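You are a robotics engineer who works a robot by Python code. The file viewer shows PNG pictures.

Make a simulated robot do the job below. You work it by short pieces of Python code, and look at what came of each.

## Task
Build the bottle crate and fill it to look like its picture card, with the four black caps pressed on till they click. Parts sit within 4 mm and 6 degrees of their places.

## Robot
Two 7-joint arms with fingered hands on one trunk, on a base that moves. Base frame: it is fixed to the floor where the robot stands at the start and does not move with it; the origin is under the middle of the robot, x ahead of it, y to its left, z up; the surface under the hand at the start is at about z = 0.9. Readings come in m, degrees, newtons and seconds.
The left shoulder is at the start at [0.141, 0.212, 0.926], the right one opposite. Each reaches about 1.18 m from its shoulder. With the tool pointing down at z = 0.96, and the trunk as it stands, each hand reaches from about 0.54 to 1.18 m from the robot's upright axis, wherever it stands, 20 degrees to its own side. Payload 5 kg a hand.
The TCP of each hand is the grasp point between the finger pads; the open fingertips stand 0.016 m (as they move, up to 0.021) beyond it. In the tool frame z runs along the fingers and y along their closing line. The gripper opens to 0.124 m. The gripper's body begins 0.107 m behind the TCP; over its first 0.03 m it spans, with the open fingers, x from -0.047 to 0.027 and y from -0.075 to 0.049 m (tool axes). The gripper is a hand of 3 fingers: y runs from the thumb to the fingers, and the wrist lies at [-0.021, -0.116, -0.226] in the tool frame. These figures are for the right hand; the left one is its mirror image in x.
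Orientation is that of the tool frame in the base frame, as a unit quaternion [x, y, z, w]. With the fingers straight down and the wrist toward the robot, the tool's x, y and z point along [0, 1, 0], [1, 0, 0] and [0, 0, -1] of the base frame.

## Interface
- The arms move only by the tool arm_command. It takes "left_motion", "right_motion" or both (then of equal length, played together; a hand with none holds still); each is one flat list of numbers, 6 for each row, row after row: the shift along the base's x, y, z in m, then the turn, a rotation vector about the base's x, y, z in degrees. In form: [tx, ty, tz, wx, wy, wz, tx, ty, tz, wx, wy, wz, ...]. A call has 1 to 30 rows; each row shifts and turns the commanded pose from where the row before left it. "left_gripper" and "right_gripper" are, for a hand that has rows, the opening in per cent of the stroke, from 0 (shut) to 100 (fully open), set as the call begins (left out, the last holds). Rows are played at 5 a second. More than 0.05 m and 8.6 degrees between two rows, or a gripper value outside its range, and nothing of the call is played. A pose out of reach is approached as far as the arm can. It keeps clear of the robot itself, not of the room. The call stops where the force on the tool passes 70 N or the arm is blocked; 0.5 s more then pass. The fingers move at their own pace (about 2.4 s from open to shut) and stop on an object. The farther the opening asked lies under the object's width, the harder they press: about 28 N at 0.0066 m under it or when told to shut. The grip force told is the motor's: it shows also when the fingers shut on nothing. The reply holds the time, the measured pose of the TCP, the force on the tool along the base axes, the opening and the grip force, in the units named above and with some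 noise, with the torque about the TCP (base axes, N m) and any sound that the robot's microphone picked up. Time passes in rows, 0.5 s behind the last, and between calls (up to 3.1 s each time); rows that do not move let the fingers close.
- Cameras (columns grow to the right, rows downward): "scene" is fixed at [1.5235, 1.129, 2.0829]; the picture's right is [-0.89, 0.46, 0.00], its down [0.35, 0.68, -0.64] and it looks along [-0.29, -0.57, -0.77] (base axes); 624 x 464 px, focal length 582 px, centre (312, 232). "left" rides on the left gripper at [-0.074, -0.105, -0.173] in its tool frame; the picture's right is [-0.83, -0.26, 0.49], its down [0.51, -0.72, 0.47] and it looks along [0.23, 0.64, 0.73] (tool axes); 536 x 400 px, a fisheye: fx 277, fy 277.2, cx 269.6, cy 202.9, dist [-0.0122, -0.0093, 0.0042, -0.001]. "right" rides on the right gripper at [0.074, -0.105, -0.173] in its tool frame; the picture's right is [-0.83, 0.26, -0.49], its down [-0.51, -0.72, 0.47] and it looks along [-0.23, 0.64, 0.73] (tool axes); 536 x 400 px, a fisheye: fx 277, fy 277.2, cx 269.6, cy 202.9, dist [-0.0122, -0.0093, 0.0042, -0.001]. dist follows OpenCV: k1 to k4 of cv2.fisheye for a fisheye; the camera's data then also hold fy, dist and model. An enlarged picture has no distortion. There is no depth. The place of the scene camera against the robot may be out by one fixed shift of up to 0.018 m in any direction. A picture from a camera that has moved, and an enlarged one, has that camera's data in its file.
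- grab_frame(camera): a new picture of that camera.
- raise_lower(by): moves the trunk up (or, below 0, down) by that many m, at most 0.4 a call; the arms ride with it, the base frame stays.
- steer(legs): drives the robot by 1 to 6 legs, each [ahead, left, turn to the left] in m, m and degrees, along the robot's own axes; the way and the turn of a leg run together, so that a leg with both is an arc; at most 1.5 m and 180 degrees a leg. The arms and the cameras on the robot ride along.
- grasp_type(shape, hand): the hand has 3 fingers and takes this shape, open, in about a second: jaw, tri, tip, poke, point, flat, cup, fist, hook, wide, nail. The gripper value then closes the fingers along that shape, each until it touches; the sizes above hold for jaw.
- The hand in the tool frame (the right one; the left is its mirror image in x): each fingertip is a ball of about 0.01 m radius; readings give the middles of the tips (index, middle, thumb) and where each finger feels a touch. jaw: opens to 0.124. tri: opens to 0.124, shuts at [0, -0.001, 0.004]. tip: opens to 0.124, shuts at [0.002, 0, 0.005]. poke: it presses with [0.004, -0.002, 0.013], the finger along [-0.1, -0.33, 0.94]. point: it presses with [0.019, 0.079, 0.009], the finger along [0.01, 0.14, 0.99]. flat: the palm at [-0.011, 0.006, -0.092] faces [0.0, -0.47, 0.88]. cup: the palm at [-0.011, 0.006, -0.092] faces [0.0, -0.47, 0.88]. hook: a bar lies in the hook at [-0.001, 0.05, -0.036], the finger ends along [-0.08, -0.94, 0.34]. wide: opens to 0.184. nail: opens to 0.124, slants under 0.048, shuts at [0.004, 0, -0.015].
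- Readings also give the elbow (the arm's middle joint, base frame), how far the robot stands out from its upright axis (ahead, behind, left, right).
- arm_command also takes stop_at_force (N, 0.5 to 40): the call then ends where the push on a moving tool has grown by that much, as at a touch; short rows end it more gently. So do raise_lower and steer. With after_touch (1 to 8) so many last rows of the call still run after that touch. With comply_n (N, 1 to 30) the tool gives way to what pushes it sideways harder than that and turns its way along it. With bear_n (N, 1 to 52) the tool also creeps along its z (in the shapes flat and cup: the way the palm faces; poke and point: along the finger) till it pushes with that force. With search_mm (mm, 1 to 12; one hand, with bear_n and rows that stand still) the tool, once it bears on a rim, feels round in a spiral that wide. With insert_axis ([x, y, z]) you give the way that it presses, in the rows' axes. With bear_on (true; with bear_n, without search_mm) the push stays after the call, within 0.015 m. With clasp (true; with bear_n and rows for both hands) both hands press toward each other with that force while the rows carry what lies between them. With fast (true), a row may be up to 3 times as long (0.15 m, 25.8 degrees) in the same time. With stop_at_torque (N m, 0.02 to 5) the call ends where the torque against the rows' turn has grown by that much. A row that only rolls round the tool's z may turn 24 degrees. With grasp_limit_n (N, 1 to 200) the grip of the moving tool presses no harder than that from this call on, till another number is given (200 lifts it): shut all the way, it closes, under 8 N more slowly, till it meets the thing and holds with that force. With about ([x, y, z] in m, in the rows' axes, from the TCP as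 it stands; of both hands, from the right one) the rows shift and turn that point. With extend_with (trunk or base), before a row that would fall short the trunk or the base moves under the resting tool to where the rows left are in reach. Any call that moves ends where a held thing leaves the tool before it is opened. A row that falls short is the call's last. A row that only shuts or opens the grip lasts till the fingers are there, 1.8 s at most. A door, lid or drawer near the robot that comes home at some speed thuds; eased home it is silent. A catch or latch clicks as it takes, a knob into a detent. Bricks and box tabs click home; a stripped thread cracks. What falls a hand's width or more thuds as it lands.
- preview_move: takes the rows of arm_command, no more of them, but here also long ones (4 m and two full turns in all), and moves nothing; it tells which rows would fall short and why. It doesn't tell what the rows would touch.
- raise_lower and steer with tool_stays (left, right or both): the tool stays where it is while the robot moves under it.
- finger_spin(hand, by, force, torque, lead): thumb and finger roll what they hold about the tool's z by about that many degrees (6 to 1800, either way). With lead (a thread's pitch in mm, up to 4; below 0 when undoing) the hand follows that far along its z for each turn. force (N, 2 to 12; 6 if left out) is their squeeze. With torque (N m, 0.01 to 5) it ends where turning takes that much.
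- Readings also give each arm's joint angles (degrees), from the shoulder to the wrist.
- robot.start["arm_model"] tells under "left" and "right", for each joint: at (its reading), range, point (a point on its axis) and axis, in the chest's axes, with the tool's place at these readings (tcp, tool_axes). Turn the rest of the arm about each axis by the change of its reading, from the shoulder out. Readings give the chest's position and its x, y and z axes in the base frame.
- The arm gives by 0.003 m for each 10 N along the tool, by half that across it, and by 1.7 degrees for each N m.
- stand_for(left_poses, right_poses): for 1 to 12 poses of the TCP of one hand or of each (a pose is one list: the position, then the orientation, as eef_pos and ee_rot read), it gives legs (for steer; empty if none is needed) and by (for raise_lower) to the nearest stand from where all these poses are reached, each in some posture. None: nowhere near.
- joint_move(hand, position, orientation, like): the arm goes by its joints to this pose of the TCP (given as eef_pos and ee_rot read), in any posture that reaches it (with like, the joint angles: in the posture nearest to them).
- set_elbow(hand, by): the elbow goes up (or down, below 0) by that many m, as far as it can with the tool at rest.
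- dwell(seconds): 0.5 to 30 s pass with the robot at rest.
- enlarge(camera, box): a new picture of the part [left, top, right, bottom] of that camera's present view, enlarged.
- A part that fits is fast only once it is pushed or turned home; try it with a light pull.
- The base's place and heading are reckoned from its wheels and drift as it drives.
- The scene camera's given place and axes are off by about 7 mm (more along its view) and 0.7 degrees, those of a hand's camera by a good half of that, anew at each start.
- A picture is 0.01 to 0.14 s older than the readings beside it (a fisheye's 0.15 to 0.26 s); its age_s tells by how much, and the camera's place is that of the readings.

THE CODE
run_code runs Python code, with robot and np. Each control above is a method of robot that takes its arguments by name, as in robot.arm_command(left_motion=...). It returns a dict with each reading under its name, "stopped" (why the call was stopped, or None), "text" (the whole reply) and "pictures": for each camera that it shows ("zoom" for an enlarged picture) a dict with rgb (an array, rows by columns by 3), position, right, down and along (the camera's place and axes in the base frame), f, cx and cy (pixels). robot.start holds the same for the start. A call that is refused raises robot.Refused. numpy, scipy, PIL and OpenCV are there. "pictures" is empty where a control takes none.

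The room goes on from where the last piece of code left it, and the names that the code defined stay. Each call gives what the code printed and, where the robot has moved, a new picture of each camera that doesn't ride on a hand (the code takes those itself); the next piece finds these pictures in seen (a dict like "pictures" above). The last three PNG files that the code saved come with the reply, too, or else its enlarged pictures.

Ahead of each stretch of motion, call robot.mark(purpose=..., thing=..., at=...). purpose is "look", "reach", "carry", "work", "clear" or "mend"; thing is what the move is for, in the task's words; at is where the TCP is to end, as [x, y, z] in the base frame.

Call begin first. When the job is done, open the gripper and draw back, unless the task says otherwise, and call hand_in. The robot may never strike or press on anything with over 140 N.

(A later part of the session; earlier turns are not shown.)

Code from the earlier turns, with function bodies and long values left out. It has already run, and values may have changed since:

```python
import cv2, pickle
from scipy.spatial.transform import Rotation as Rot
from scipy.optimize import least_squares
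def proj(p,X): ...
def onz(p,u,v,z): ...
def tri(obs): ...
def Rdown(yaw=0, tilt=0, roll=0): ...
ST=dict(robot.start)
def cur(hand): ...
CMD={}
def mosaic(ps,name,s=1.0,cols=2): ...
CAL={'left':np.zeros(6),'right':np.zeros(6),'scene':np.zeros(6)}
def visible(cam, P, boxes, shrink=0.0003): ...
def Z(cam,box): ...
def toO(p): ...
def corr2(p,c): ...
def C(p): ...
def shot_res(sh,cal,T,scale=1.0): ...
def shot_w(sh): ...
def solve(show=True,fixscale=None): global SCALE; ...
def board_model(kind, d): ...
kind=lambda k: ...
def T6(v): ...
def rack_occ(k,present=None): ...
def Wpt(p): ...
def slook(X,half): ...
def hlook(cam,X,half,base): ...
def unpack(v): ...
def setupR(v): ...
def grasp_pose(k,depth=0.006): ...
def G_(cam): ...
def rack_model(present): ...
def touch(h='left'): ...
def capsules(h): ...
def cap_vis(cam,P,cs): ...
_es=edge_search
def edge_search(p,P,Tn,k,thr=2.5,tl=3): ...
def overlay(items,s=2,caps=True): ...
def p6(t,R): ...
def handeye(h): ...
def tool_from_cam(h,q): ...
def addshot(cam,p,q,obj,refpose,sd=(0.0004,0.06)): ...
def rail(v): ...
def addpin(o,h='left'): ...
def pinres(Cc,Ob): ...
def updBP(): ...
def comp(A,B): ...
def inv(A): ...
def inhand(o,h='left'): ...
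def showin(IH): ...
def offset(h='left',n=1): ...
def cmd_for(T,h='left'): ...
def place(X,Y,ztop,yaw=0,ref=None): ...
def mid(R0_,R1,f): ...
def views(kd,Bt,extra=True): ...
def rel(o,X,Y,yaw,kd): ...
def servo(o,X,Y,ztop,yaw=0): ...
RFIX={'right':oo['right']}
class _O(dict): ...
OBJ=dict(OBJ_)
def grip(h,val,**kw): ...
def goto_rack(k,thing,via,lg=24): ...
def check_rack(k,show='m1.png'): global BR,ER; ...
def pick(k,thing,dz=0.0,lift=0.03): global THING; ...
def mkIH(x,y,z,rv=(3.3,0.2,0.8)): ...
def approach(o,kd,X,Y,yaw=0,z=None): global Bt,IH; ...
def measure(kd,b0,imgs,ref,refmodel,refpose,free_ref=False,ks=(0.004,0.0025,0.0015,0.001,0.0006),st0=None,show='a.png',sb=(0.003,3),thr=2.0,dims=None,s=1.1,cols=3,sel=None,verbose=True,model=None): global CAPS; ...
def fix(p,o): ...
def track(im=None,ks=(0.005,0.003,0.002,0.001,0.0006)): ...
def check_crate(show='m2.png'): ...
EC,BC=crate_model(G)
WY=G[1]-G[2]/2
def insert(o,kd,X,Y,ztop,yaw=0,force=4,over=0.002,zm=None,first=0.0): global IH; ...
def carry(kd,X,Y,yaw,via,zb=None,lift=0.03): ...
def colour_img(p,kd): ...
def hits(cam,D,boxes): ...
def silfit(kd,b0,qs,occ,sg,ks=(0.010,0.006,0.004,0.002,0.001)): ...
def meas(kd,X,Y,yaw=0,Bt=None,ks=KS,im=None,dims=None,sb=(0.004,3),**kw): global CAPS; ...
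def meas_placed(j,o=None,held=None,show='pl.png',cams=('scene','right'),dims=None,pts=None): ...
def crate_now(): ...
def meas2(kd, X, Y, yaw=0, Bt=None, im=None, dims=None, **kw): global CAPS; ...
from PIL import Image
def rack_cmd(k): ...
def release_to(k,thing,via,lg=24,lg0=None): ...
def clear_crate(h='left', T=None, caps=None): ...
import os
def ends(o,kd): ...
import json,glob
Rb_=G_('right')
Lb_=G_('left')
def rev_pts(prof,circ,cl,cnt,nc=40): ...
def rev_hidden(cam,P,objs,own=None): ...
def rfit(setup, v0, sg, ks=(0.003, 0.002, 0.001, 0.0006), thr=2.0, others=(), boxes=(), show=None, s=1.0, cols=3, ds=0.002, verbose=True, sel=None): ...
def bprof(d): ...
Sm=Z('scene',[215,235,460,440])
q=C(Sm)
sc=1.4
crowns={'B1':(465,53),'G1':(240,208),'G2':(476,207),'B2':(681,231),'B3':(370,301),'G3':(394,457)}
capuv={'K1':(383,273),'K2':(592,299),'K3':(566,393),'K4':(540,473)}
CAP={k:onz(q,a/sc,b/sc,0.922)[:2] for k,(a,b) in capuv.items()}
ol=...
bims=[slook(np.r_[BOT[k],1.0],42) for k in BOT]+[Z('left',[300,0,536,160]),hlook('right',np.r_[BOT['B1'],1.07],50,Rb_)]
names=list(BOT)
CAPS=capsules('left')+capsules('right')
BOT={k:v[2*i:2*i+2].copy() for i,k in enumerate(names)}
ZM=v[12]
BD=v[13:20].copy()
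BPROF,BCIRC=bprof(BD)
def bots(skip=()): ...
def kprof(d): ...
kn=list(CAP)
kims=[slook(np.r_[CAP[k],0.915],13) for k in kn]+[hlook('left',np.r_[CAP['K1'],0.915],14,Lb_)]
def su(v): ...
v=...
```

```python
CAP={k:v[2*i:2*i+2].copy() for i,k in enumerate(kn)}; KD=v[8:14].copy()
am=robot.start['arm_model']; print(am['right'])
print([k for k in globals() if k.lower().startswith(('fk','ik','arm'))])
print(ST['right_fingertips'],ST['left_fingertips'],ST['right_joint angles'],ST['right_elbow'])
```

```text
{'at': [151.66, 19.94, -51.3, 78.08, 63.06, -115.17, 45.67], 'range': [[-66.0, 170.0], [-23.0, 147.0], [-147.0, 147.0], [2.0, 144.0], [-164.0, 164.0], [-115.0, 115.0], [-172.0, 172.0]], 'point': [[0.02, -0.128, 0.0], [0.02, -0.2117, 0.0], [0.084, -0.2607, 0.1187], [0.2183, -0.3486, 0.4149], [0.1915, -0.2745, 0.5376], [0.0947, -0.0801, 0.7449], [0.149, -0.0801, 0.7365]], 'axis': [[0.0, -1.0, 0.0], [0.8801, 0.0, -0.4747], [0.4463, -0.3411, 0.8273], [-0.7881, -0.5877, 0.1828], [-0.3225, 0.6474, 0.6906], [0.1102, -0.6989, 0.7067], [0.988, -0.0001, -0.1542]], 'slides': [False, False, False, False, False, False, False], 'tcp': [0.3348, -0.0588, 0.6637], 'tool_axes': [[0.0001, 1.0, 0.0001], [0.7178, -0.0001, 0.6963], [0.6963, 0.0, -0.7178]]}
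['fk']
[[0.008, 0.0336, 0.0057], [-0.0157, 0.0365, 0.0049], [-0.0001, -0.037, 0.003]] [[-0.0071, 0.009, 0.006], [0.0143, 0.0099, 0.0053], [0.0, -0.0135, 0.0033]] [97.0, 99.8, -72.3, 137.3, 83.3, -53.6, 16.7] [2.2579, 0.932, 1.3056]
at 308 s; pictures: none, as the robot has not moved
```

```python
def chest():
    return np.array(ST['chest position']),Rot.from_matrix(np.array(ST['chest axes']).T)
def FK(h,q,Tc=None):
    m=am[h]; t,R=Tc or chest(); pts=[]
    for i in range(7):
        p=np.array(m['point'][i]); pts.append(t+R.apply(p)); a=np.array(m['axis'][i]); Ri=Rot.from_rotvec(a/np.linalg.norm(a)*np.radians(q[i]-m['at'][i]))
        t=t+R.apply(p-Ri.apply(p)); R=R*Ri
    return np.array(pts),(t+R.apply(m['tcp']),R*Rot.from_matrix(np.array(m['tool_axes']).T))
for h in('left','right'):
    J,T=FK(h,ST[h+'_joint angles']); P,R=cur(h); print(h,T[0]-P,(T[1]*R.inv()).as_rotvec(degrees=True)); print(J); print('in tool',R.inv().apply(J[4:]-P), ST[h+'_elbow'])
def hand_caps(h,yf,yt):
    m=1 if h=='left' else -1; cs=[]
    for x in(-0.008*m,0.016*m):
        pts=[[x,yf,0.005],[x,yf+0.010,-0.014],[x,0.026+0.75*yf,-0.04],[x,0.033,-0.095]]
        cs+=[(pts[0],pts[1],0.0105),(pts[1],pts[2],0.014),(pts[2],pts[3],0.015)]
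    pts=[[0,yt,0.003],[0,yt-0.009,-0.02],[0,-0.036+0.55*yt,-0.052],[0,-0.052,-0.11]]
    cs+=[(pts[0],pts[1],0.0125),(pts[1],pts[2],0.015),(pts[2],pts[3],0.023)]
    cs+=[([0.004*m,0.025,-0.105],[0.015*m,-0.07,-0.18],0.035),([0.015*m,-0.07,-0.19],[0.021*m,-0.116,-0.226],0.042)]
    cs+=[([-0.078*m,-0.112,-0.183],[-0.078*m,-0.112,-0.183],0.027),([-0.078*m,-0.112,-0.183],[0,-0.09,-0.21],0.012)]
    return [(np.array(a,float),np.array(b,float),r_) for a,b,r_ in cs]
def arm_caps(J):
    u=(J[3]-J[5])/np.linalg.norm(J[3]-J[5])
    return [(J[5],J[5]+u*0.1,0.045),(J[5]+u*0.1,J[3],0.06),(J[3],J[1],0.065)]
def draw_caps(p,cs,s=1.4):
    im=np.array(Image.fromarray(p['rgb']).resize((int(p['rgb'].shape[1]*s),int(p['rgb'].shape[0]*s)),Image.LANCZOS)); mask=np.zeros(im.shape[:2],np.uint8)
    for a,b,r_ in cs:
        pts=[]
        for c in(a,b):
            d=c-p['position']; d/=np.linalg.norm(d); e1=np.cross(d,[0,0,1]); e1/=np.linalg.norm(e1); e2=np.cross(d,e1); th=np.linspace(0,2*np.pi,30)
            pts.append(proj(p,c+r_*(np.cos(th)[:,None]*e1+np.sin(th)[:,None]*e2))*s)
        cv2.fillConvexPoly(mask,cv2.convexHull(np.concatenate(pts).clip(-5000,5000).astype(np.int32)),255)
    cn,_=cv2.findContours(mask,cv2.RETR_LIST,cv2.CHAIN_APPROX_NONE); cv2.drawContours(im,cn,-1,(0,255,0),1); return im
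def world_caps(h):
    P,R=cur(h); tp=np.array(ST[h+'_fingertips']); J,_=FK(h,ST[h+'_joint angles'])
    return [(P+R.apply(a),P+R.apply(b),r_) for a,b,r_ in hand_caps(h,tp[:2,1].mean(),tp[2,1])]+arm_caps(J)
a1=Z('scene',[0,130,200,300]); a2=Z('scene',[0,320,200,464]); a3=Z('right',[0,0,240,180])
mosaic([draw_caps(C(a1),world_caps('left')),draw_caps(C(a2),world_caps('right')),draw_caps(fix(a3,ol),world_caps('left'))],'hm1.png',1,3)
```

```text
left [-0.0008 -0.0001  0.0004] [-0.0409 -0.0953  0.0619]
[[ 2.2193  0.1143  1.2853]
 [ 2.2198  0.0305  1.2853]
 [ 2.0959 -0.0388  1.2645]
 [ 1.7893 -0.1689  1.214 ]
 [ 1.7797 -0.0235  1.2158]
 [ 1.8335  0.2715  1.2307]
 [ 1.7988  0.2707  1.1881]]
in tool [[ 0.3151 -0.0565 -0.2069]
 [ 0.0212 -0.1146 -0.226 ]
 [ 0.0212 -0.0816 -0.1821]] [1.7923, -0.1681, 1.2134]
right [-0.0005 -0.0013 -0.0001] [-0.1163 -0.0165  0.135 ]
[[2.2177 0.3702 1.2853]
 [2.2171 0.4539 1.2853]
 [2.2398 0.5954 1.292 ]
 [2.2571 0.9314 1.3089]
 [2.124  0.872  1.3095]
 [1.8882 0.6861 1.3064]
 [1.8582 0.6722 1.2625]]
in tool [[-0.0911 -0.4068 -0.228 ]
 [-0.021  -0.1148 -0.2253]
 [-0.0209 -0.0817 -0.1814]] [2.2579, 0.932, 1.3056]
at 308 s; pictures: none, as the robot has not moved
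```

View /workdir/runs/start0/hm1.png

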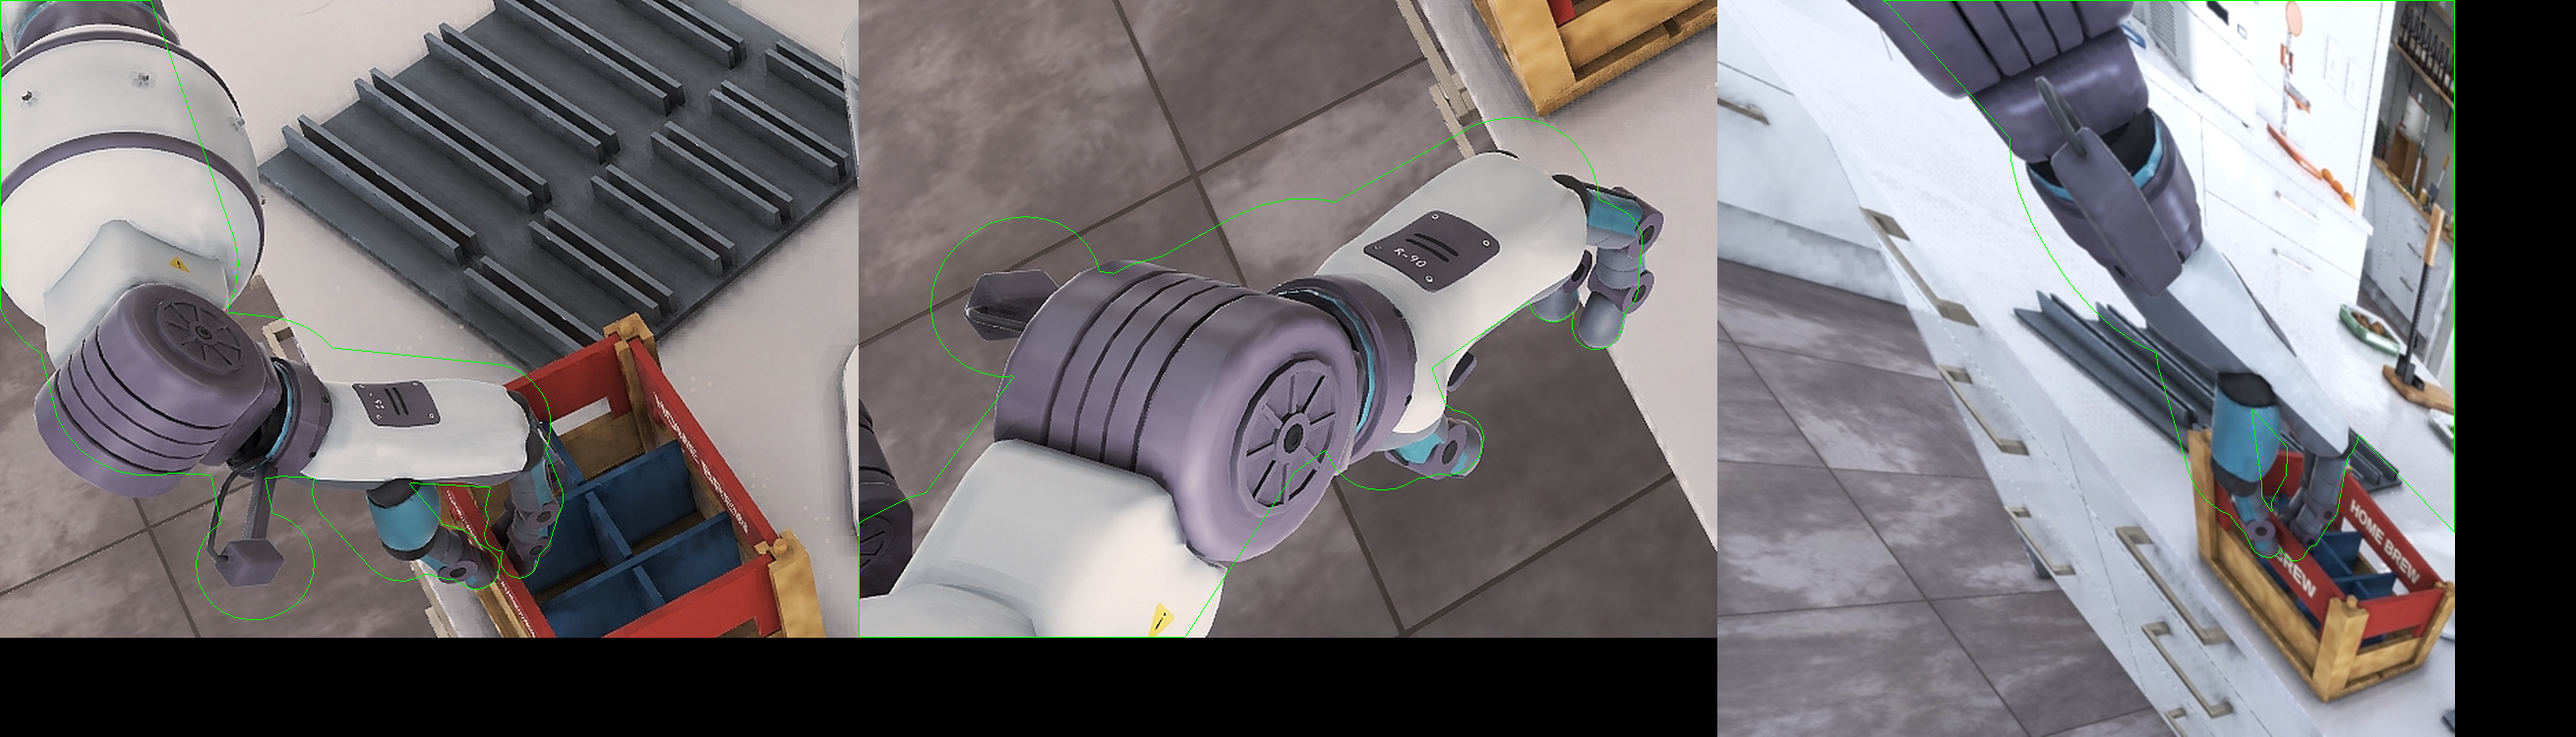

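```python
def hand_caps(h,yf,yt):
    m=1 if h=='left' else -1; cs=[]
    for x in(-0.008*m,0.016*m):
        pts=[[x,yf,0.005],[x,yf+0.012,-0.014],[x,0.029+0.75*yf,-0.04],[x,0.036,-0.095]]
        cs+=[(pts[0],pts[1],0.0105),(pts[1],pts[2],0.014),(pts[2],pts[3],0.015)]
    pts=[[0,yt,0.003],[0,yt-0.009,-0.02],[0,-0.034+0.5*yt,-0.052],[0,-0.048,-0.11]]
    cs+=[(pts[0],pts[1],0.0125),(pts[1],pts[2],0.015),(pts[2],pts[3],0.02)]
    for x0,x1 in((-0.009,-0.001),(0.02,0.027)): cs+=[([x0*m,0.028,-0.105],[x1*m,-0.055,-0.135],0.02),([x0*m,0.02,-0.115],[(x1+0.006)*m,-0.055,-0.16],0.02)]
    cs+=[([0.021*m,-0.068,-0.164],[0.021*m,-0.116,-0.226],0.034),([0.021*m,-0.116,-0.226],[0.021*m,-0.116,-0.226],0.057)]
    cs+=[([-0.077*m,-0.111,-0.181],[-0.077*m,-0.111,-0.181],0.021),([-0.077*m,-0.111,-0.181],[0,-0.085,-0.18],0.012)]
    return [(np.array(a,float),np.array(b,float),r_) for a,b,r_ in cs]
def arm_caps(J):
    u=(J[4]-J[5])/np.linalg.norm(J[4]-J[5])
    return [(J[5],J[5]+u*0.12,0.048),(J[5]+u*0.17,J[4],0.068),(J[4],J[3],0.06),(J[3],J[1],0.068)]
_bp=np.array(BPROF); _pp=np.concatenate([np.linspace(a,b,25) for a,b in zip(_bp[:-1],_bp[1:])]+[np.linspace(_bp[-1],[0,_bp[-1,1]],10)])
def bot_dist(P,c,z0=None):
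    r_=np.hypot(P[:,0]-c[0],P[:,1]-c[1]); z=P[:,2]-(ZM if z0 is None else z0)
    d=np.sqrt((r_[:,None]-_pp[None,:,0])**2+(z[:,None]-_pp[None,:,1])**2).min(1)
    return np.where((r_<np.interp(z,_bp[:,1],_bp[:,0]))&(z>0)&(z<_bp[-1,1]),-d,d)
def clear_bot(cs,skip=(),full=False):
    P=np.concatenate([a+(b-a)*np.linspace(0,1,10)[:,None] for a,b,_ in cs]); R_=np.repeat([c[2] for c in cs],10); best=(9,None,None)
    for k,c in BOT.items():
        if k in skip: continue
        d=bot_dist(P,c)-R_; j=np.argmin(d)
        if d[j]<best[0]: best=(d[j],k,j//10)
    return best
def at(cs,T): return [(T[0]+T[1].apply(a),T[0]+T[1].apply(b),r_) for a,b,r_ in cs]
HC=hand_caps('right',0.028,-0.030)
def cap_pose(k,yaw,z=0.9215):
    R=Rdown(yaw); return np.r_[CAP[k],z]-R.apply([-0.003,0.001,0])*[1,1,0],R
for k in CAP:
    print(k,[(yaw,round(c[0]*1e3),c[1],int(c[2])) for yaw in range(60,321,10) for c in [clear_bot(at(HC,cap_pose(k,yaw)))]])
```

```text
K1 [(60, -3, 'G2', 2), (70, -10, 'G2', 2), (80, -16, 'G2', 2), (90, -18, 'G2', 2), (100, -15, 'G2', 2), (110, -17, 'G2', 5), (120, -18, 'G2', 5), (130, -15, 'G2', 5), (140, -8, 'G2', 5), (150, -11, 'G1', 13), (160, -18, 'G1', 13), (170, -17, 'G1', 13), (180, -9, 'G1', 13), (190, -5, 'B1', 2), (200, -4, 'G1', 16), (210, -6, 'B1', 5), (220, -8, 'B3', 13), (230, -3, 'B3', 14), (240, -12, 'G2', 13), (250, -25, 'G2', 13), (260, -36, 'G2', 13), (270, -40, 'G2', 13), (280, -33, 'G2', 13), (290, -23, 'G2', 8), (300, -18, 'G2', 8), (310, -12, 'G2', 8), (320, -4, 'G2', 8)]
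K2 [(60, -24, 'B2', 2), (70, -31, 'B2', 2), (80, -32, 'B2', 2), (90, -27, 'B2', 2), (100, -32, 'B2', 5), (110, -32, 'B2', 5), (120, -25, 'B2', 5), (130, -18, 'B2', 5), (140, -19, 'G2', 13), (150, -26, 'G2', 13), (160, -23, 'G2', 13), (170, -14, 'G2', 13), (180, -5, 'G2', 16), (190, -4, 'G2', 16), (200, -1, 'G2', 16), (210, -6, 'B2', 12), (220, -13, 'B2', 12), (230, -22, 'B2', 12), (240, -30, 'B2', 12), (250, -35, 'B2', 13), (260, -35, 'B2', 13), (270, -37, 'B2', 8), (280, -36, 'B2', 8), (290, -29, 'B2', 8), (300, -22, 'B2', 8), (310, -12, 'B2', 8), (320, -3, 'B2', 8)]
K3 [(60, 7, 'G2', 12), (70, -4, 'G2', 13), (80, -17, 'G2', 13), (90, -29, 'G2', 13), (100, -36, 'G2', 13), (110, -36, 'G2', 13), (120, -24, 'G2', 13), (130, -18, 'B2', 2), (140, -25, 'B2', 2), (150, -31, 'B2', 2), (160, -32, 'B2', 2), (170, -27, 'B2', 5), (180, -33, 'B2', 5), (190, -31, 'B2', 5), (200, -24, 'B2', 5), (210, -17, 'B2', 5), (220, -9, 'B2', 11), (230, -5, 'B2', 11), (240, -1, 'B2', 11), (250, 2, 'B2', 11), (260, -2, 'G2', 2), (270, -8, 'G2', 2), (280, -11, 'G2', 2), (290, -11, 'G2', 2), (300, -14, 'B2', 12), (310, -23, 'B2', 12), (320, -31, 'B2', 12)]
K4 [(60, -13, 'G2', 13), (70, -17, 'G2', 13), (80, -13, 'G2', 13), (90, -3, 'G2', 13), (100, -4, 'G2', 16), (110, -6, 'B3', 13), (120, -10, 'B3', 13), (130, -5, 'B3', 13), (140, 1, 'B3', 14), (150, -3, 'B3', 16), (160, -9, 'B3', 15), (170, -11, 'B3', 15), (180, -3, 'G3', 14), (190, 2, 'G3', 14), (200, -2, 'G3', 16), (210, -11, 'G3', 15), (220, -13, 'G3', 15), (230, 0, 'G3', 15), (240, 19, 'G2', 2), (250, 18, 'G2', 2), (260, 20, 'G2', 2), (270, 18, 'G2', 5), (280, 18, 'G2', 5), (290, 20, 'G2', 5), (300, 25, 'G2', 5), (310, 29, 'B3', 2), (320, 25, 'B2', 13)]
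at 308 s; pictures: none, as the robot has not moved
```

```python
def loadpic(f):
    j=json.load(open(f)); p={k:(np.array(v_) if isinstance(v_,list) else v_) for k,v_ in j.items()}; p['rgb']=np.array(Image.open(f[:-5]+'.png').convert('RGB')); return p
fs=sorted(glob.glob('pics/*.json'),key=lambda f:int(os.path.basename(f).split('_')[0]))
meta=[(f,json.load(open(f))) for f in fs]
last=None; rows=[]
for f,j in meta[-420:]:
    if f.endswith('left.json'):
        p=loadpic(f); p['cam']='left'; T=tool_from_cam('left',C(p)); y=T[1].apply([0,1,0]); s_=(os.path.basename(f),T[0].round(3).tolist(),round(np.degrees(np.arctan2(y[1],y[0]))%360))
        if last is None or np.linalg.norm(np.array(s_[1])-last)>0.02: print(s_)
        last=np.array(s_[1])
print(meta[-3])
```

```text
('567_left.json', [1.674, 0.325, 1.057], 91)
('615_left.json', [1.676, 0.322, 0.975], 89)
('630_left.json', [1.357, -0.003, 0.97], 198)
('646_left.json', [1.672, 0.259, 1.054], 90)
('707_left.json', [1.676, 0.255, 1.015], 94)
('760_left.json', [1.423, -0.014, 0.965], 198)
('801_left.json', [1.644, 0.186, 1.091], 91)
('827_left.json', [1.645, 0.183, 1.012], 88)
('842_left.json', [1.481, 0.003, 0.961], 198)
('858_left.json', [1.641, 0.393, 1.09], 89)
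('884_left.json', [1.642, 0.392, 1.011], 90)
('899_left.json', [1.452, -0.206, 0.96], 198)
('915_left.json', [1.57, 0.286, 1.088], 180)
('941_left.json', [1.572, 0.286, 1.011], 180)
('956_left.json', [1.515, -0.186, 0.96], 198)
('972_left.json', [1.71, 0.287, 1.09], 180)
('1010_left.json', [1.709, 0.29, 1.01], 181)
('pics/1028_zoom.json', {'position': [1.5227, 1.1291, 2.0829], 'right': [-0.8891, 0.4577, 0.0], 'down': [0.3505, 0.6809, -0.6431], 'along': [-0.2943, -0.5718, -0.7658], 'f': 1588.3, 'cx': 851.6, 'cy': 278.4, 'age_s': 0.052})
at 308 s; pictures: none, as the robot has not moved
```

```python
def piece(i0,n=16):
    out=[]
    for f,j in meta:
        i=int(os.path.basename(f).split('_')[0])
        if i0<=i<i0+n:
            p=loadpic(f); p['name']=os.path.basename(f); p['cam']='scene' if p['position'][2]>2 else ('right' if p['position'][1]>0.55 else 'left'); out.append(p)
    return out
def hand_views(i0):
    ps=piece(i0); T=tool_from_cam('left',C(ps[0])); c=T[0]+T[1].apply([0.01,-0.03,-0.12]); res=[]
    for cam in('scene','right'):
        best=None
        for p in ps:
            if p['cam']!=cam: continue
            q=C(p); uv=proj(q,np.array([c,T[0]]+[T[0]+T[1].apply([0.02,-0.08,-0.18])])); H,W=p['rgb'].shape[:2]
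            if ((uv>0)&(uv<[W,H])).all() and (best is None or p['f']>best['f']): best=q
        if best is not None: res.append((best,T))
    return res
HV=[x for i in (615,707,827,884,941,972,567,858) for x in hand_views(i)]
print([(q['name'],q['f']) for q,T in HV])
def hv_show(name,HCl,idx=None):
    outs=[]
    for q,T in [HV[i] for i in (idx or range(len(HV)))]:
        c=T[0]+T[1].apply([0,-0.03,-0.105]); uv=proj(q,c)[0]; ppm=q['f']/np.linalg.norm(c-q['position']); s=3.0/(ppm/1000); 
        im=draw_caps(q,at(HCl,T),s); u,v_=(uv*s).astype(int); im=np.pad(im,((400,400),(400,400),(0,0))); outs.append(im[v_+400-370:v_+400+370,u+400-330:u+400+330])
    mosaic(outs,name,1,4)
hv_show('hm2.png',hand_caps('left',0.0095,-0.013),list(range(min(8,len(HV)))))
```

```text
[('622_zoom.json', 2177.5), ('719_scene.json', 581.9), ('841_scene.json', 581.9), ('891_zoom.json', 2177.5), ('955_scene.json', 581.9), ('984_scene.json', 581.9), ('870_scene.json', 581.9)]
at 308 s; pictures: none, as the robot has not moved
```

View /workdir/runs/start0/hm2.png

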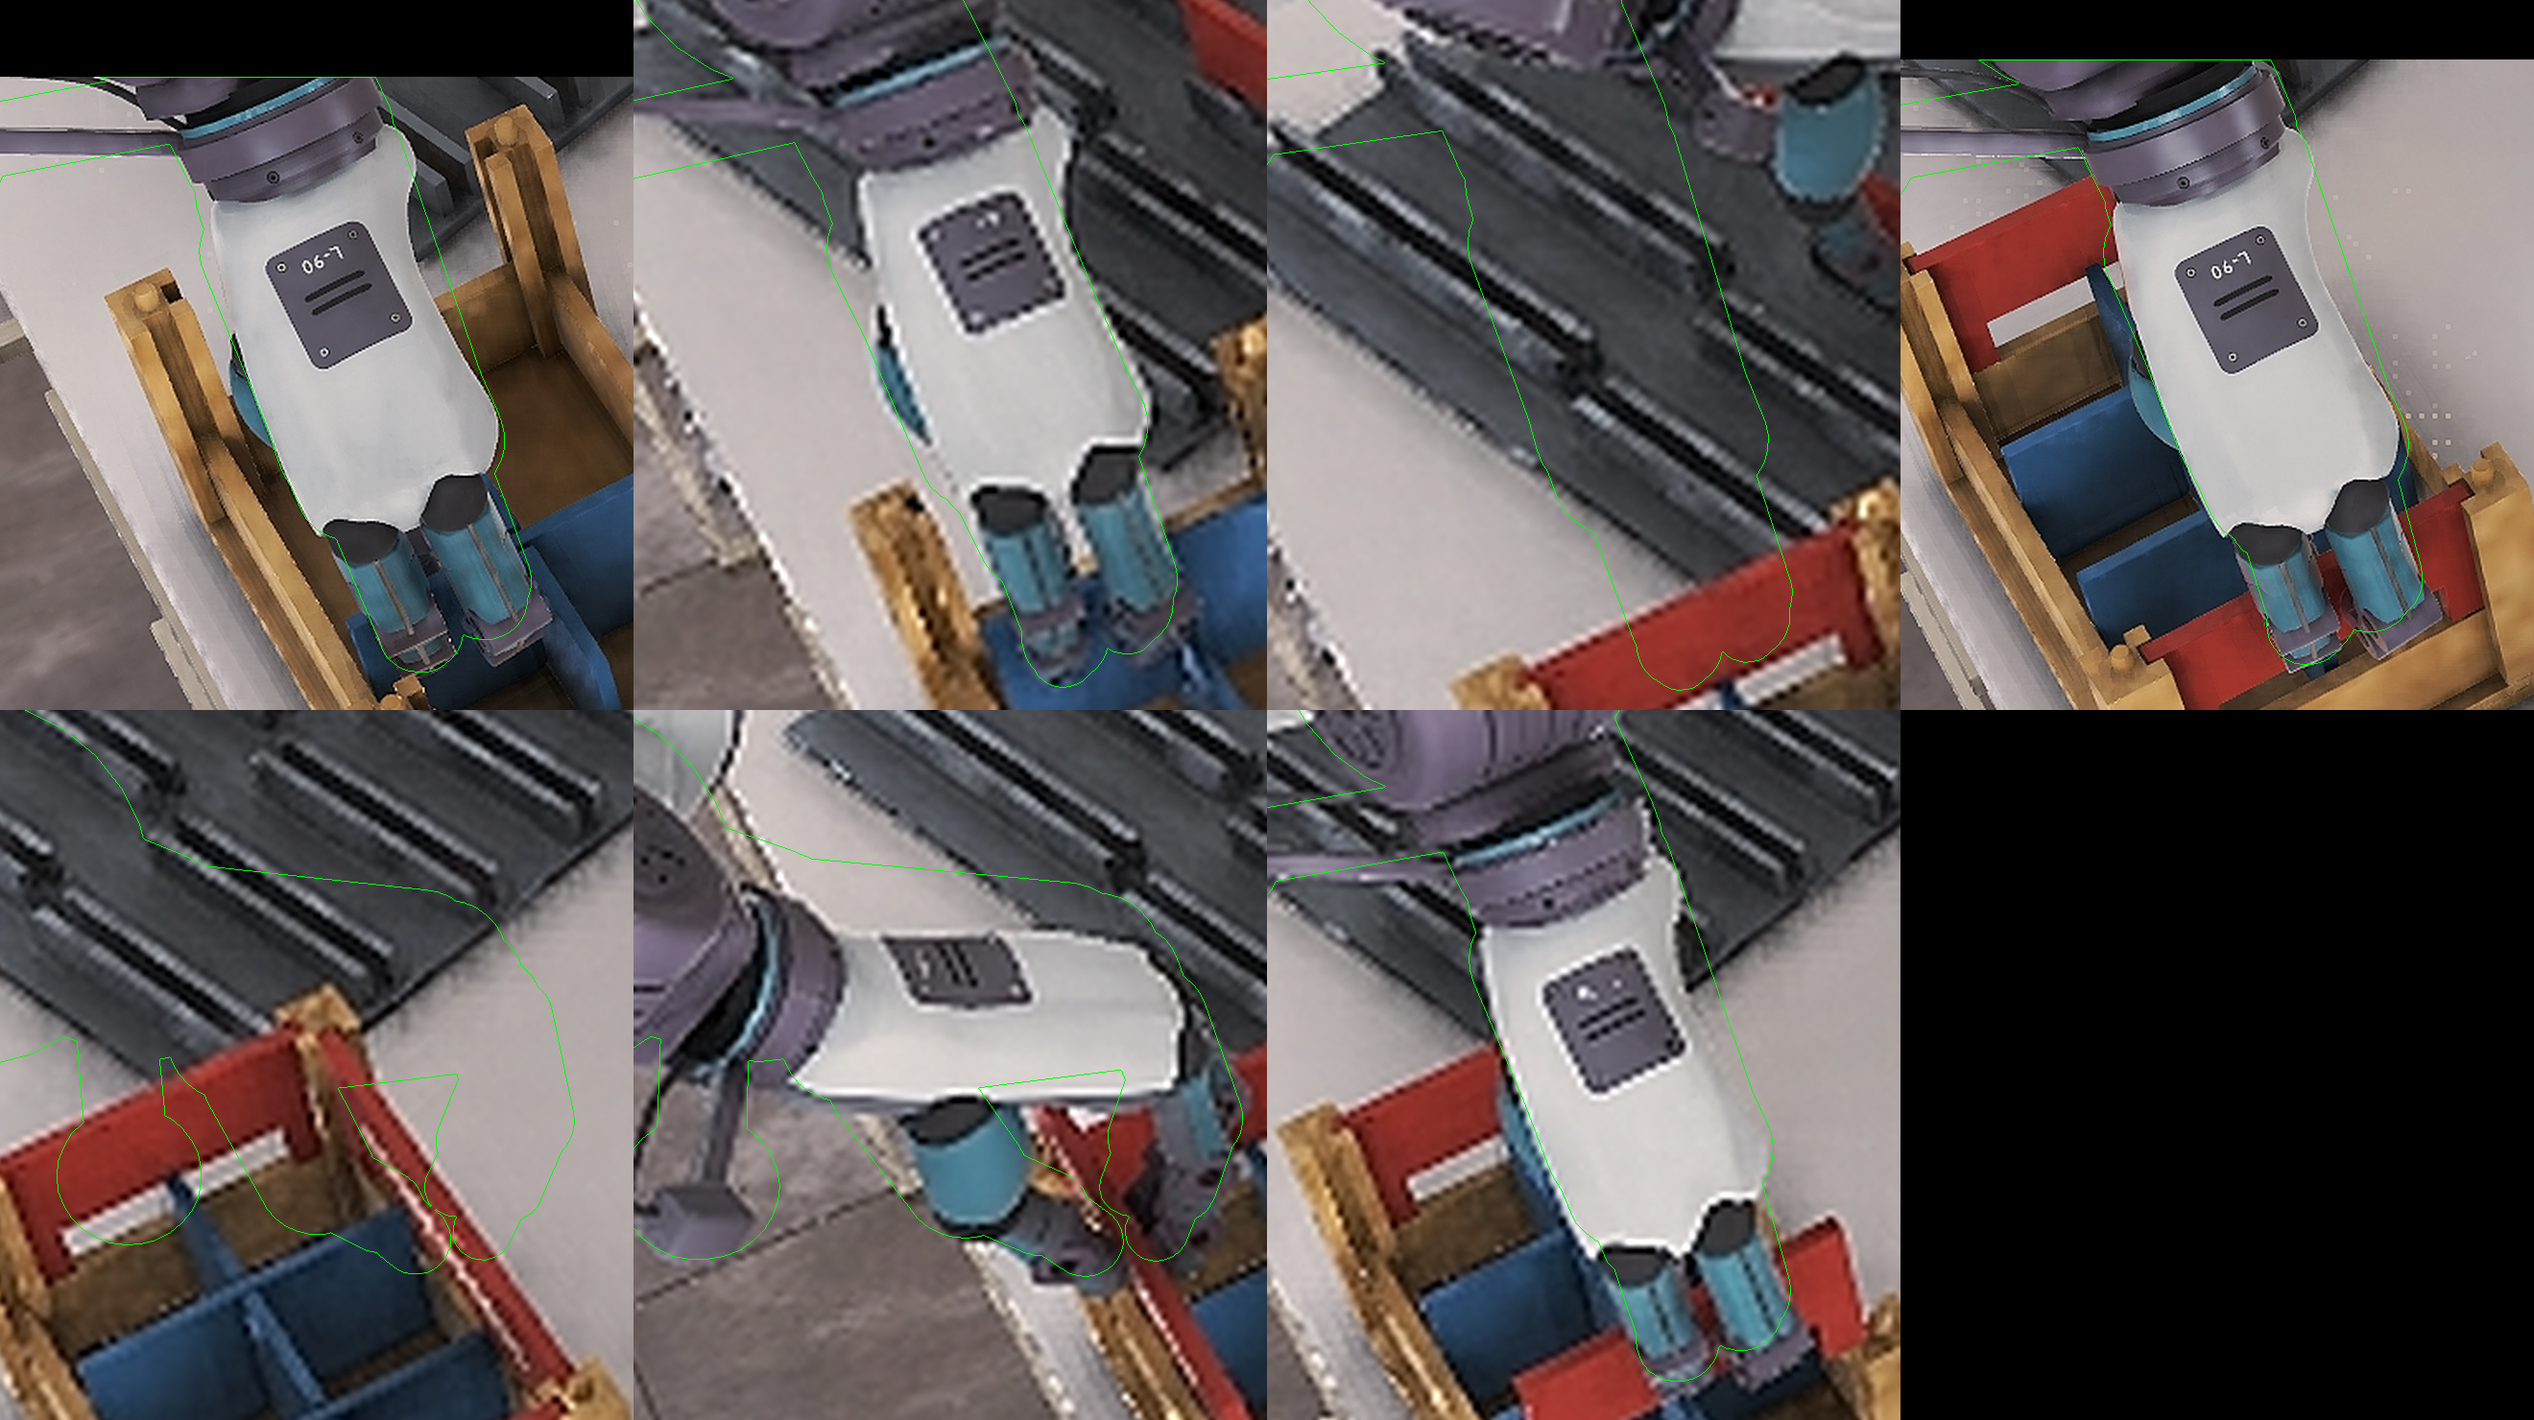

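```python
def hand_caps(h,yf,yt):
    m=1 if h=='left' else -1; cs=[]
    for x,dx,dy in((-0.008,0,0),(0.016,0.005,0.005)):
        pts=[[x*m,yf,0.005],[(x+dx)*m,yf+0.012+dy,-0.014],[(x+dx)*m,0.029+0.75*yf+dy,-0.04],[(x+dx*0.4)*m,0.036,-0.095]]
        cs+=[(pts[0],pts[1],0.0105),(pts[1],pts[2],0.0135),(pts[2],pts[3],0.014)]
    pts=[[0,yt,0.003],[0,yt-0.009,-0.02],[-0.004*m,-0.034+0.5*yt,-0.052],[-0.004*m,-0.048,-0.11]]
    cs+=[(pts[0],pts[1],0.0125),(pts[1],pts[2],0.015),(pts[2],pts[3],0.019)]
    for x0,x1 in((-0.009,-0.001),(0.018,0.024)): cs+=[([x0*m,0.024,-0.102],[x1*m,-0.055,-0.135],0.019),([x0*m,0.016,-0.108],[(x1+0.006)*m,-0.058,-0.155],0.019)]
    cs+=[([0.021*m,-0.072,-0.169],[0.021*m,-0.116,-0.226],0.032),([0.021*m,-0.116,-0.226],[0.021*m,-0.116,-0.226],0.057)]
    cs+=[([-0.077*m,-0.111,-0.181],[-0.077*m,-0.111,-0.181],0.02),([-0.077*m,-0.111,-0.181],[0,-0.08,-0.176],0.010)]
    return [(np.array(a,float),np.array(b,float),r_) for a,b,r_ in cs]
def cap_pose(k,yaw,dx=0,dy=0,z=0.9215):
    R=Rdown(yaw); return np.r_[CAP[k],z]+R.apply([0.003+dx,dy,0]),R
def search(k,skip=(),yaws=range(0,360,5)):
    out=[]
    for yaw in yaws:
        best=(-9,)
        for dy in(-0.008,-0.004,0,0.004,0.008):
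            H_c=hand_caps('right',0.027+abs(dy),-0.029-abs(dy))
            for dx in(-0.004,0,0.004):
                c=clear_bot(at(H_c,cap_pose(k,yaw,dx,dy)),skip)
                if c[0]>best[0]: best=(c[0],c[1],int(c[2]),dx,dy)
        out.append((yaw,round(best[0]*1e3,1))+best[1:])
    return out
for k in('K1','K2','K3'):
    print(k,[x for x in search(k) if x[1]>0])
```

```text
K1 [(50, np.float64(0.1), 'B1', 8, -0.004, -0.004), (55, np.float64(5.2), 'B1', 16, -0.004, 0), (60, np.float64(2.6), 'G2', 2, -0.004, -0.008), (325, np.float64(2.3), 'G2', 8, -0.004, 0.008), (330, np.float64(3.7), 'B1', 13, -0.004, -0.008), (335, np.float64(3.2), 'G2', 8, 0.004, -0.008)]
K2 [(0, np.float64(4.1), 'G2', 5, 0.004, -0.008), (5, np.float64(3.5), 'G2', 5, 0.004, -0.004), (10, np.float64(3.5), 'G2', 5, 0, -0.008), (15, np.float64(4.2), 'G2', 5, 0, -0.004), (20, np.float64(4.1), 'G2', 5, -0.004, -0.008), (25, np.float64(5.4), 'B2', 9, -0.004, -0.008), (30, np.float64(3.1), 'B2', 2, -0.004, -0.004), (35, np.float64(0.1), 'B2', 2, -0.004, 0), (200, np.float64(1.9), 'B2', 11, 0, -0.008), (205, np.float64(4.2), 'B2', 11, 0.004, -0.004), (210, np.float64(2.3), 'B2', 11, 0.004, -0.004), (320, np.float64(0.3), 'B2', 8, -0.004, -0.008), (325, np.float64(5.0), 'B2', 8, -0.004, -0.008), (330, np.float64(9.6), 'B2', 8, -0.004, -0.008), (335, np.float64(10.5), 'G2', 2, -0.004, -0.008), (340, np.float64(10.5), 'G2', 2, -0.004, -0.008), (345, np.float64(11.0), 'G2', 5, -0.004, -0.008), (350, np.float64(7.6), 'G2', 5, -0.004, -0.008), (355, np.float64(4.8), 'G2', 5, -0.004, -0.008)]
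K3 [(40, np.float64(1.8), 'B2', 8, -0.004, -0.008), (45, np.float64(6.5), 'B2', 8, -0.004, -0.008), (50, np.float64(11.1), 'B2', 8, -0.004, -0.008), (55, np.float64(13.4), 'B2', 9, -0.004, -0.008), (60, np.float64(11.3), 'G2', 13, 0, 0), (65, np.float64(8.6), 'B2', 9, 0.004, 0), (70, np.float64(5.3), 'G2', 13, 0.004, -0.008), (230, np.float64(0.8), 'B2', 4, 0.004, 0), (235, np.float64(3.4), 'B2', 11, 0.004, 0.008), (240, np.float64(5.3), 'B2', 11, 0.004, 0.008), (245, np.float64(6.7), 'G2', 2, 0.004, 0.008), (250, np.float64(4.5), 'B2', 11, 0, 0.008), (255, np.float64(3.1), 'G2', 2, 0, -0.008), (260, np.float64(1.4), 'B2', 11, -0.004, 0)]
at 308 s; pictures: none, as the robot has not moved
```

```python
for sk in('G2','G1','B3','B1'):
    for k in('K1','K2','K3'):
        print(sk,k,[(x[0],float(x[1]))+x[2:] for x in search(k,(sk,),range(130,300,10)) if x[1]>4])
```

```text
G2 K1 [(130, 20.3, 'G1', 13, 0.004, 0.008), (140, 8.7, 'G1', 13, 0.004, 0.008), (250, 5.6, 'B3', 16, 0.004, 0.008), (280, 10.6, 'B3', 15, -0.004, -0.008), (290, 26.1, 'B2', 14, -0.004, -0.004)]
G2 K2 [(160, 4.4, 'B2', 11, 0.004, 0.008), (170, 7.6, 'B2', 11, 0.004, 0.008), (180, 9.1, 'B2', 11, 0.004, 0.008), (190, 8.8, 'B2', 11, 0.004, 0.008), (200, 6.7, 'B2', 11, 0.004, 0.008)]
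G2 K3 [(240, 5.3, 'B2', 11, 0.004, 0.008), (250, 8.3, 'B2', 11, 0.004, 0.008), (260, 9.5, 'B2', 11, 0.004, 0.008), (270, 8.8, 'B2', 11, 0.004, 0.008), (280, 6.4, 'B2', 12, 0.004, 0.008)]
G1 K1 [(160, 4.4, 'G2', 4, 0, -0.004), (170, 4.1, 'B1', 2, -0.004, -0.008)]
G1 K2 []
G1 K3 [(240, 5.3, 'B2', 11, 0.004, 0.008), (250, 4.5, 'B2', 11, 0, 0.008)]
B3 K1 []
B3 K2 []
B3 K3 [(240, 5.3, 'B2', 11, 0.004, 0.008), (250, 4.5, 'B2', 11, 0, 0.008)]
B1 K1 []
B1 K2 []
B1 K3 [(240, 5.3, 'B2', 11, 0.004, 0.008), (250, 4.5, 'B2', 11, 0, 0.008)]
at 308 s; pictures: none, as the robot has not moved
```

```python
d1=Z('scene',[190,110,330,300]); d2=Z('left',[140,0,330,130]); d3=Z('right',[235,0,345,125])
DI=[C(d1),fix(d2,ol),fix(d3,ol)]
def grid_im(p,s=1.5):
    im=np.array(Image.fromarray(p['rgb']).resize((int(p['rgb'].shape[1]*s),int(p['rgb'].shape[0]*s)),Image.LANCZOS))
    for u in range(0,p['rgb'].shape[1],50): cv2.line(im,(int(u*s),0),(int(u*s),8),(255,0,0),1); cv2.putText(im,str(u),(int(u*s)+2,20),0,0.4,(255,0,0),1)
    for u in range(0,p['rgb'].shape[0],50): cv2.line(im,(0,int(u*s)),(8,int(u*s)),(255,0,0),1); cv2.putText(im,str(u),(10,int(u*s)+4),0,0.4,(255,0,0),1)
    return im
mosaic([grid_im(p) for p in DI],'disp1.png',1,3); print([p['rgb'].shape for p in DI])
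```

```text
[(464, 624, 3), (536, 536, 3), (536, 536, 3)]
at 308 s; pictures: none, as the robot has not moved
```

View /workdir/runs/start0/disp1.png

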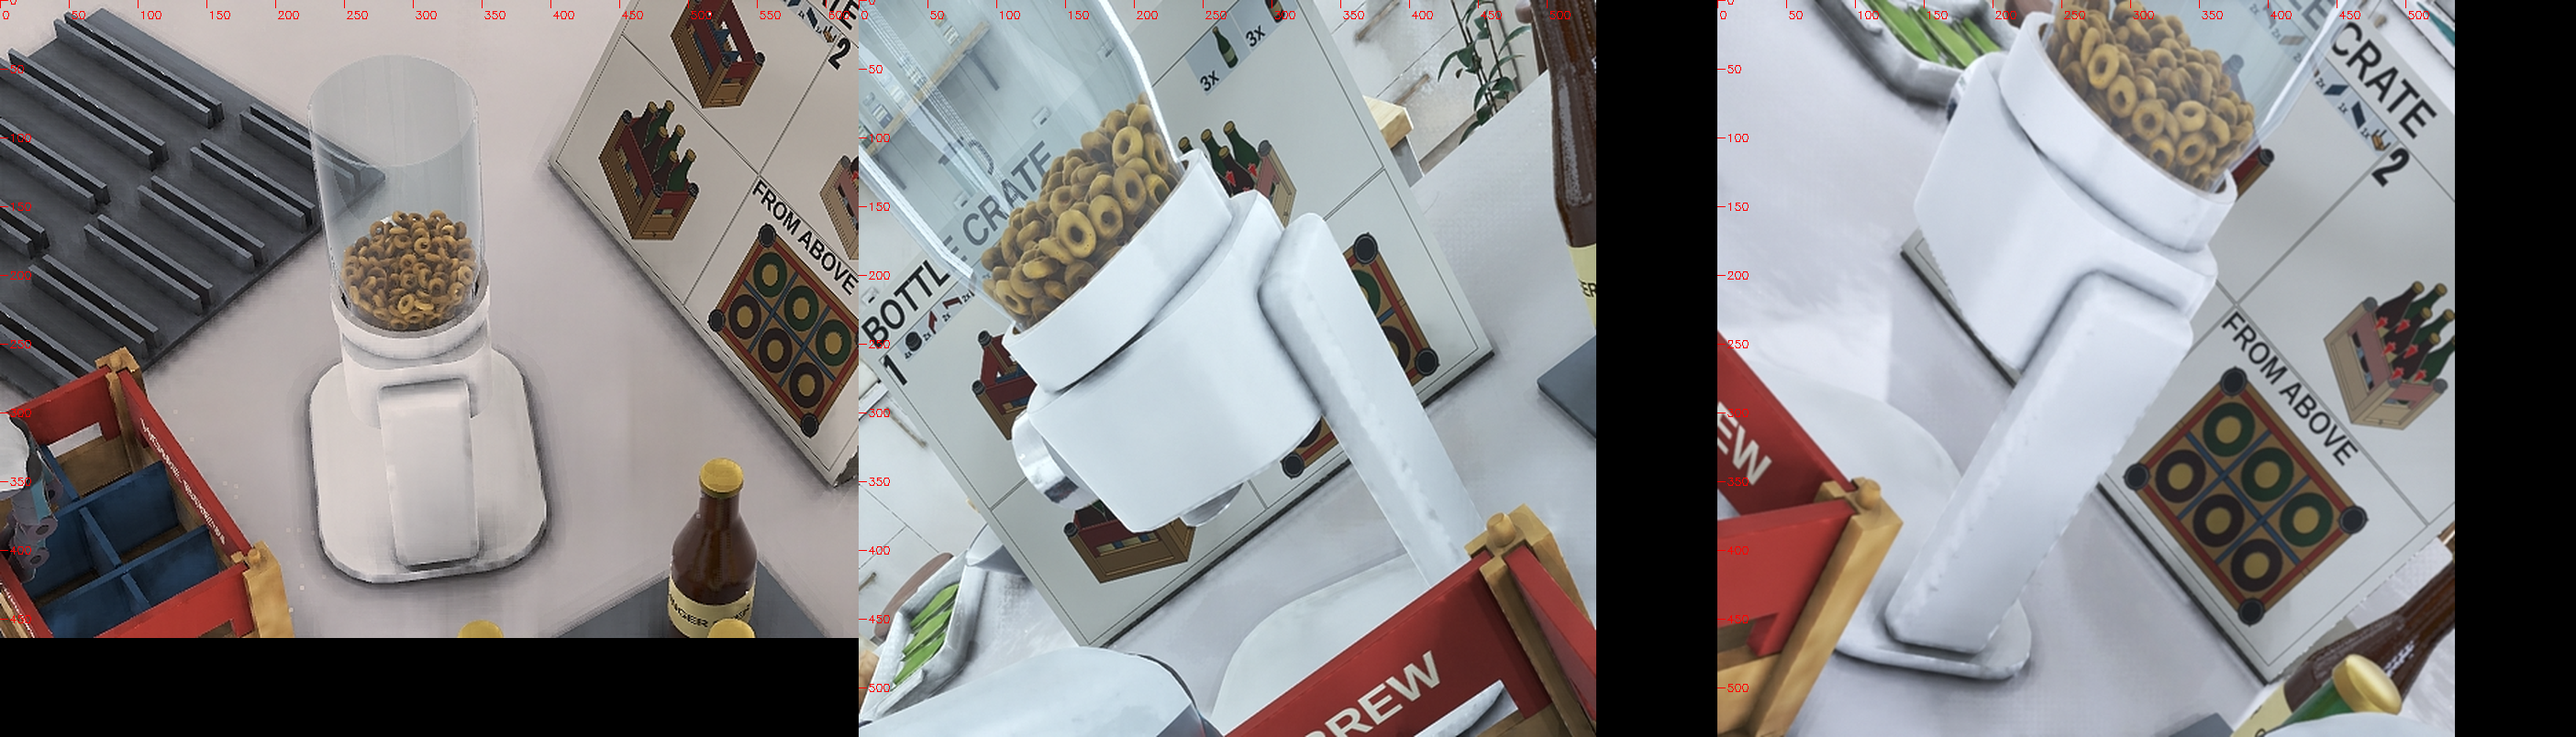

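```python
for a,b in(((280,292),(282,220)),((339,287),(341,241)),((289,409),(133,467)),((347,404),(193,474))):
    print(tri([(DI[0],*a),(DI[2],*b)]))
print('hopper top',[onz(DI[0],u,v_,1.30) for u,v_ in((224,80),(347,80),(285,40),(285,120))])
print('base',[onz(DI[0],u,v_,0.912) for u,v_ in((228,270),(232,410),(395,400),(378,255))])
def IK(h,T,q0,Tc=None,w=1e-4,elb=None):
    lo,hi=np.array(am[h]['range']).T
    def f(q):
        J,(P,R)=FK(h,q,Tc); return np.r_[(P-T[0]),(R*T[1].inv()).as_rotvec()*0.3,(q-q0)*w*0.01]
    s=least_squares(f,np.clip(q0,lo+1e-3,hi-1e-3),bounds=(lo,hi),x_scale=30); return s.x,np.linalg.norm(f(s.x)[:6])
qR=np.array(ST['right_joint angles'])
for k,yaw in(('K4',250),('K4',260),('K3',245),('K3',260),('K2',180),('K1',130),('K1',135),('K1',140),('K1',250),('K1',280)):
    T=cap_pose(k,yaw); q,e=IK('right',T,np.array([100,30,-80,70,50,-60,60.])); J,_=FK('right',q); print(k,yaw,q.round(0),round(e*1e3,1),'elbow',J[3].round(3),'wrist',J[5].round(3),clear_bot(arm_caps(J),('G2',)))
```

```text
(array([1.4554, 0.376 , 1.0954]), [0.0014848384739099712, 0.0014848384739097752])
(array([1.4068, 0.3946, 1.0936]), [0.0020093552211250805, 0.0020093552211249135])
(array([1.4621, 0.3794, 0.919 ]), [0.0029851407646982117, 0.002985140764697991])
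(array([1.4089, 0.4005, 0.9158]), [4.496786012438428e-05, 4.496786012443188e-05])
hopper top [array([1.4532, 0.3093, 1.3   ]), array([1.3687, 0.3644, 1.3   ]), array([1.3863, 0.2929, 1.3   ]), array([1.435 , 0.3781, 1.3   ])]
base [array([1.4227, 0.1744, 0.912 ]), array([1.5079, 0.3409, 0.912 ]), array([1.3645, 0.4205, 0.912 ]), array([1.2747, 0.2454, 0.912 ])]
K4 250 [ 97.  34. -46.  18.  90. -87. -92.] 0.0 elbow [1.814 0.697 1.193] wrist [1.411 0.875 1.147] (np.float64(0.022011538684926876), 'G3', np.int64(1))
K4 260 [ 102.   31.  -76.    9.  116.  -90. -105.] 12.3 elbow [1.795 0.67  1.215] wrist [1.405 0.87  1.15 ] (np.float64(0.0253139464830357), 'G3', np.int64(1))
K3 245 [102.  28. -76.   9. 117. -79. -91.] 13.6 elbow [1.784 0.648 1.215] wrist [1.384 0.827 1.149] (np.float64(0.011654212865955138), 'G3', np.int64(1))
K3 260 [ 104.   28.  -91.    9.  130.  -84. -103.] 35.8 elbow [1.782 0.645 1.217] wrist [1.381 0.821 1.154] (np.float64(0.018044603681544716), 'G3', np.int64(1))
K2 180 [ 96.  38. -73.  47.  69. -50.  11.] 0.0 elbow [1.831 0.72  1.183] wrist [1.391 0.692 1.147] (np.float64(0.012914576200218145), 'G3', np.int64(1))
K1 130 [ 97.  41. -82.  80.  42. -85.  91.] 0.0 elbow [1.845 0.741 1.188] wrist [1.478 0.496 1.147] (np.float64(0.01602644232048589), 'G1', np.int64(0))
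K1 135 [ 97.  43. -82.  81.  42. -82.  87.] 0.0 elbow [1.851 0.749 1.189] wrist [1.484 0.504 1.147] (np.float64(0.014442437167362328), 'G1', np.int64(0))
K1 140 [ 97.  44. -82.  82.  42. -79.  83.] 0.0 elbow [1.857 0.757 1.19 ] wrist [1.49  0.513 1.147] (np.float64(0.01267583669876074), 'G1', np.int64(0))
K1 250 [ 87.  38. -52.  55.  94. -77. -64.] 0.0 elbow [1.853 0.726 1.132] wrist [1.412 0.688 1.147] (np.float64(0.0034868453140280004), 'B3', np.int64(0))
K1 280 [ 94.  27. -51.  30.  92. -97. -99.] 0.0 elbow [1.792 0.642 1.167] wrist [1.351 0.684 1.147] (np.float64(-0.0011070211391960294), 'B3', np.int64(1))
at 308 s; pictures: none, as the robot has not moved
```

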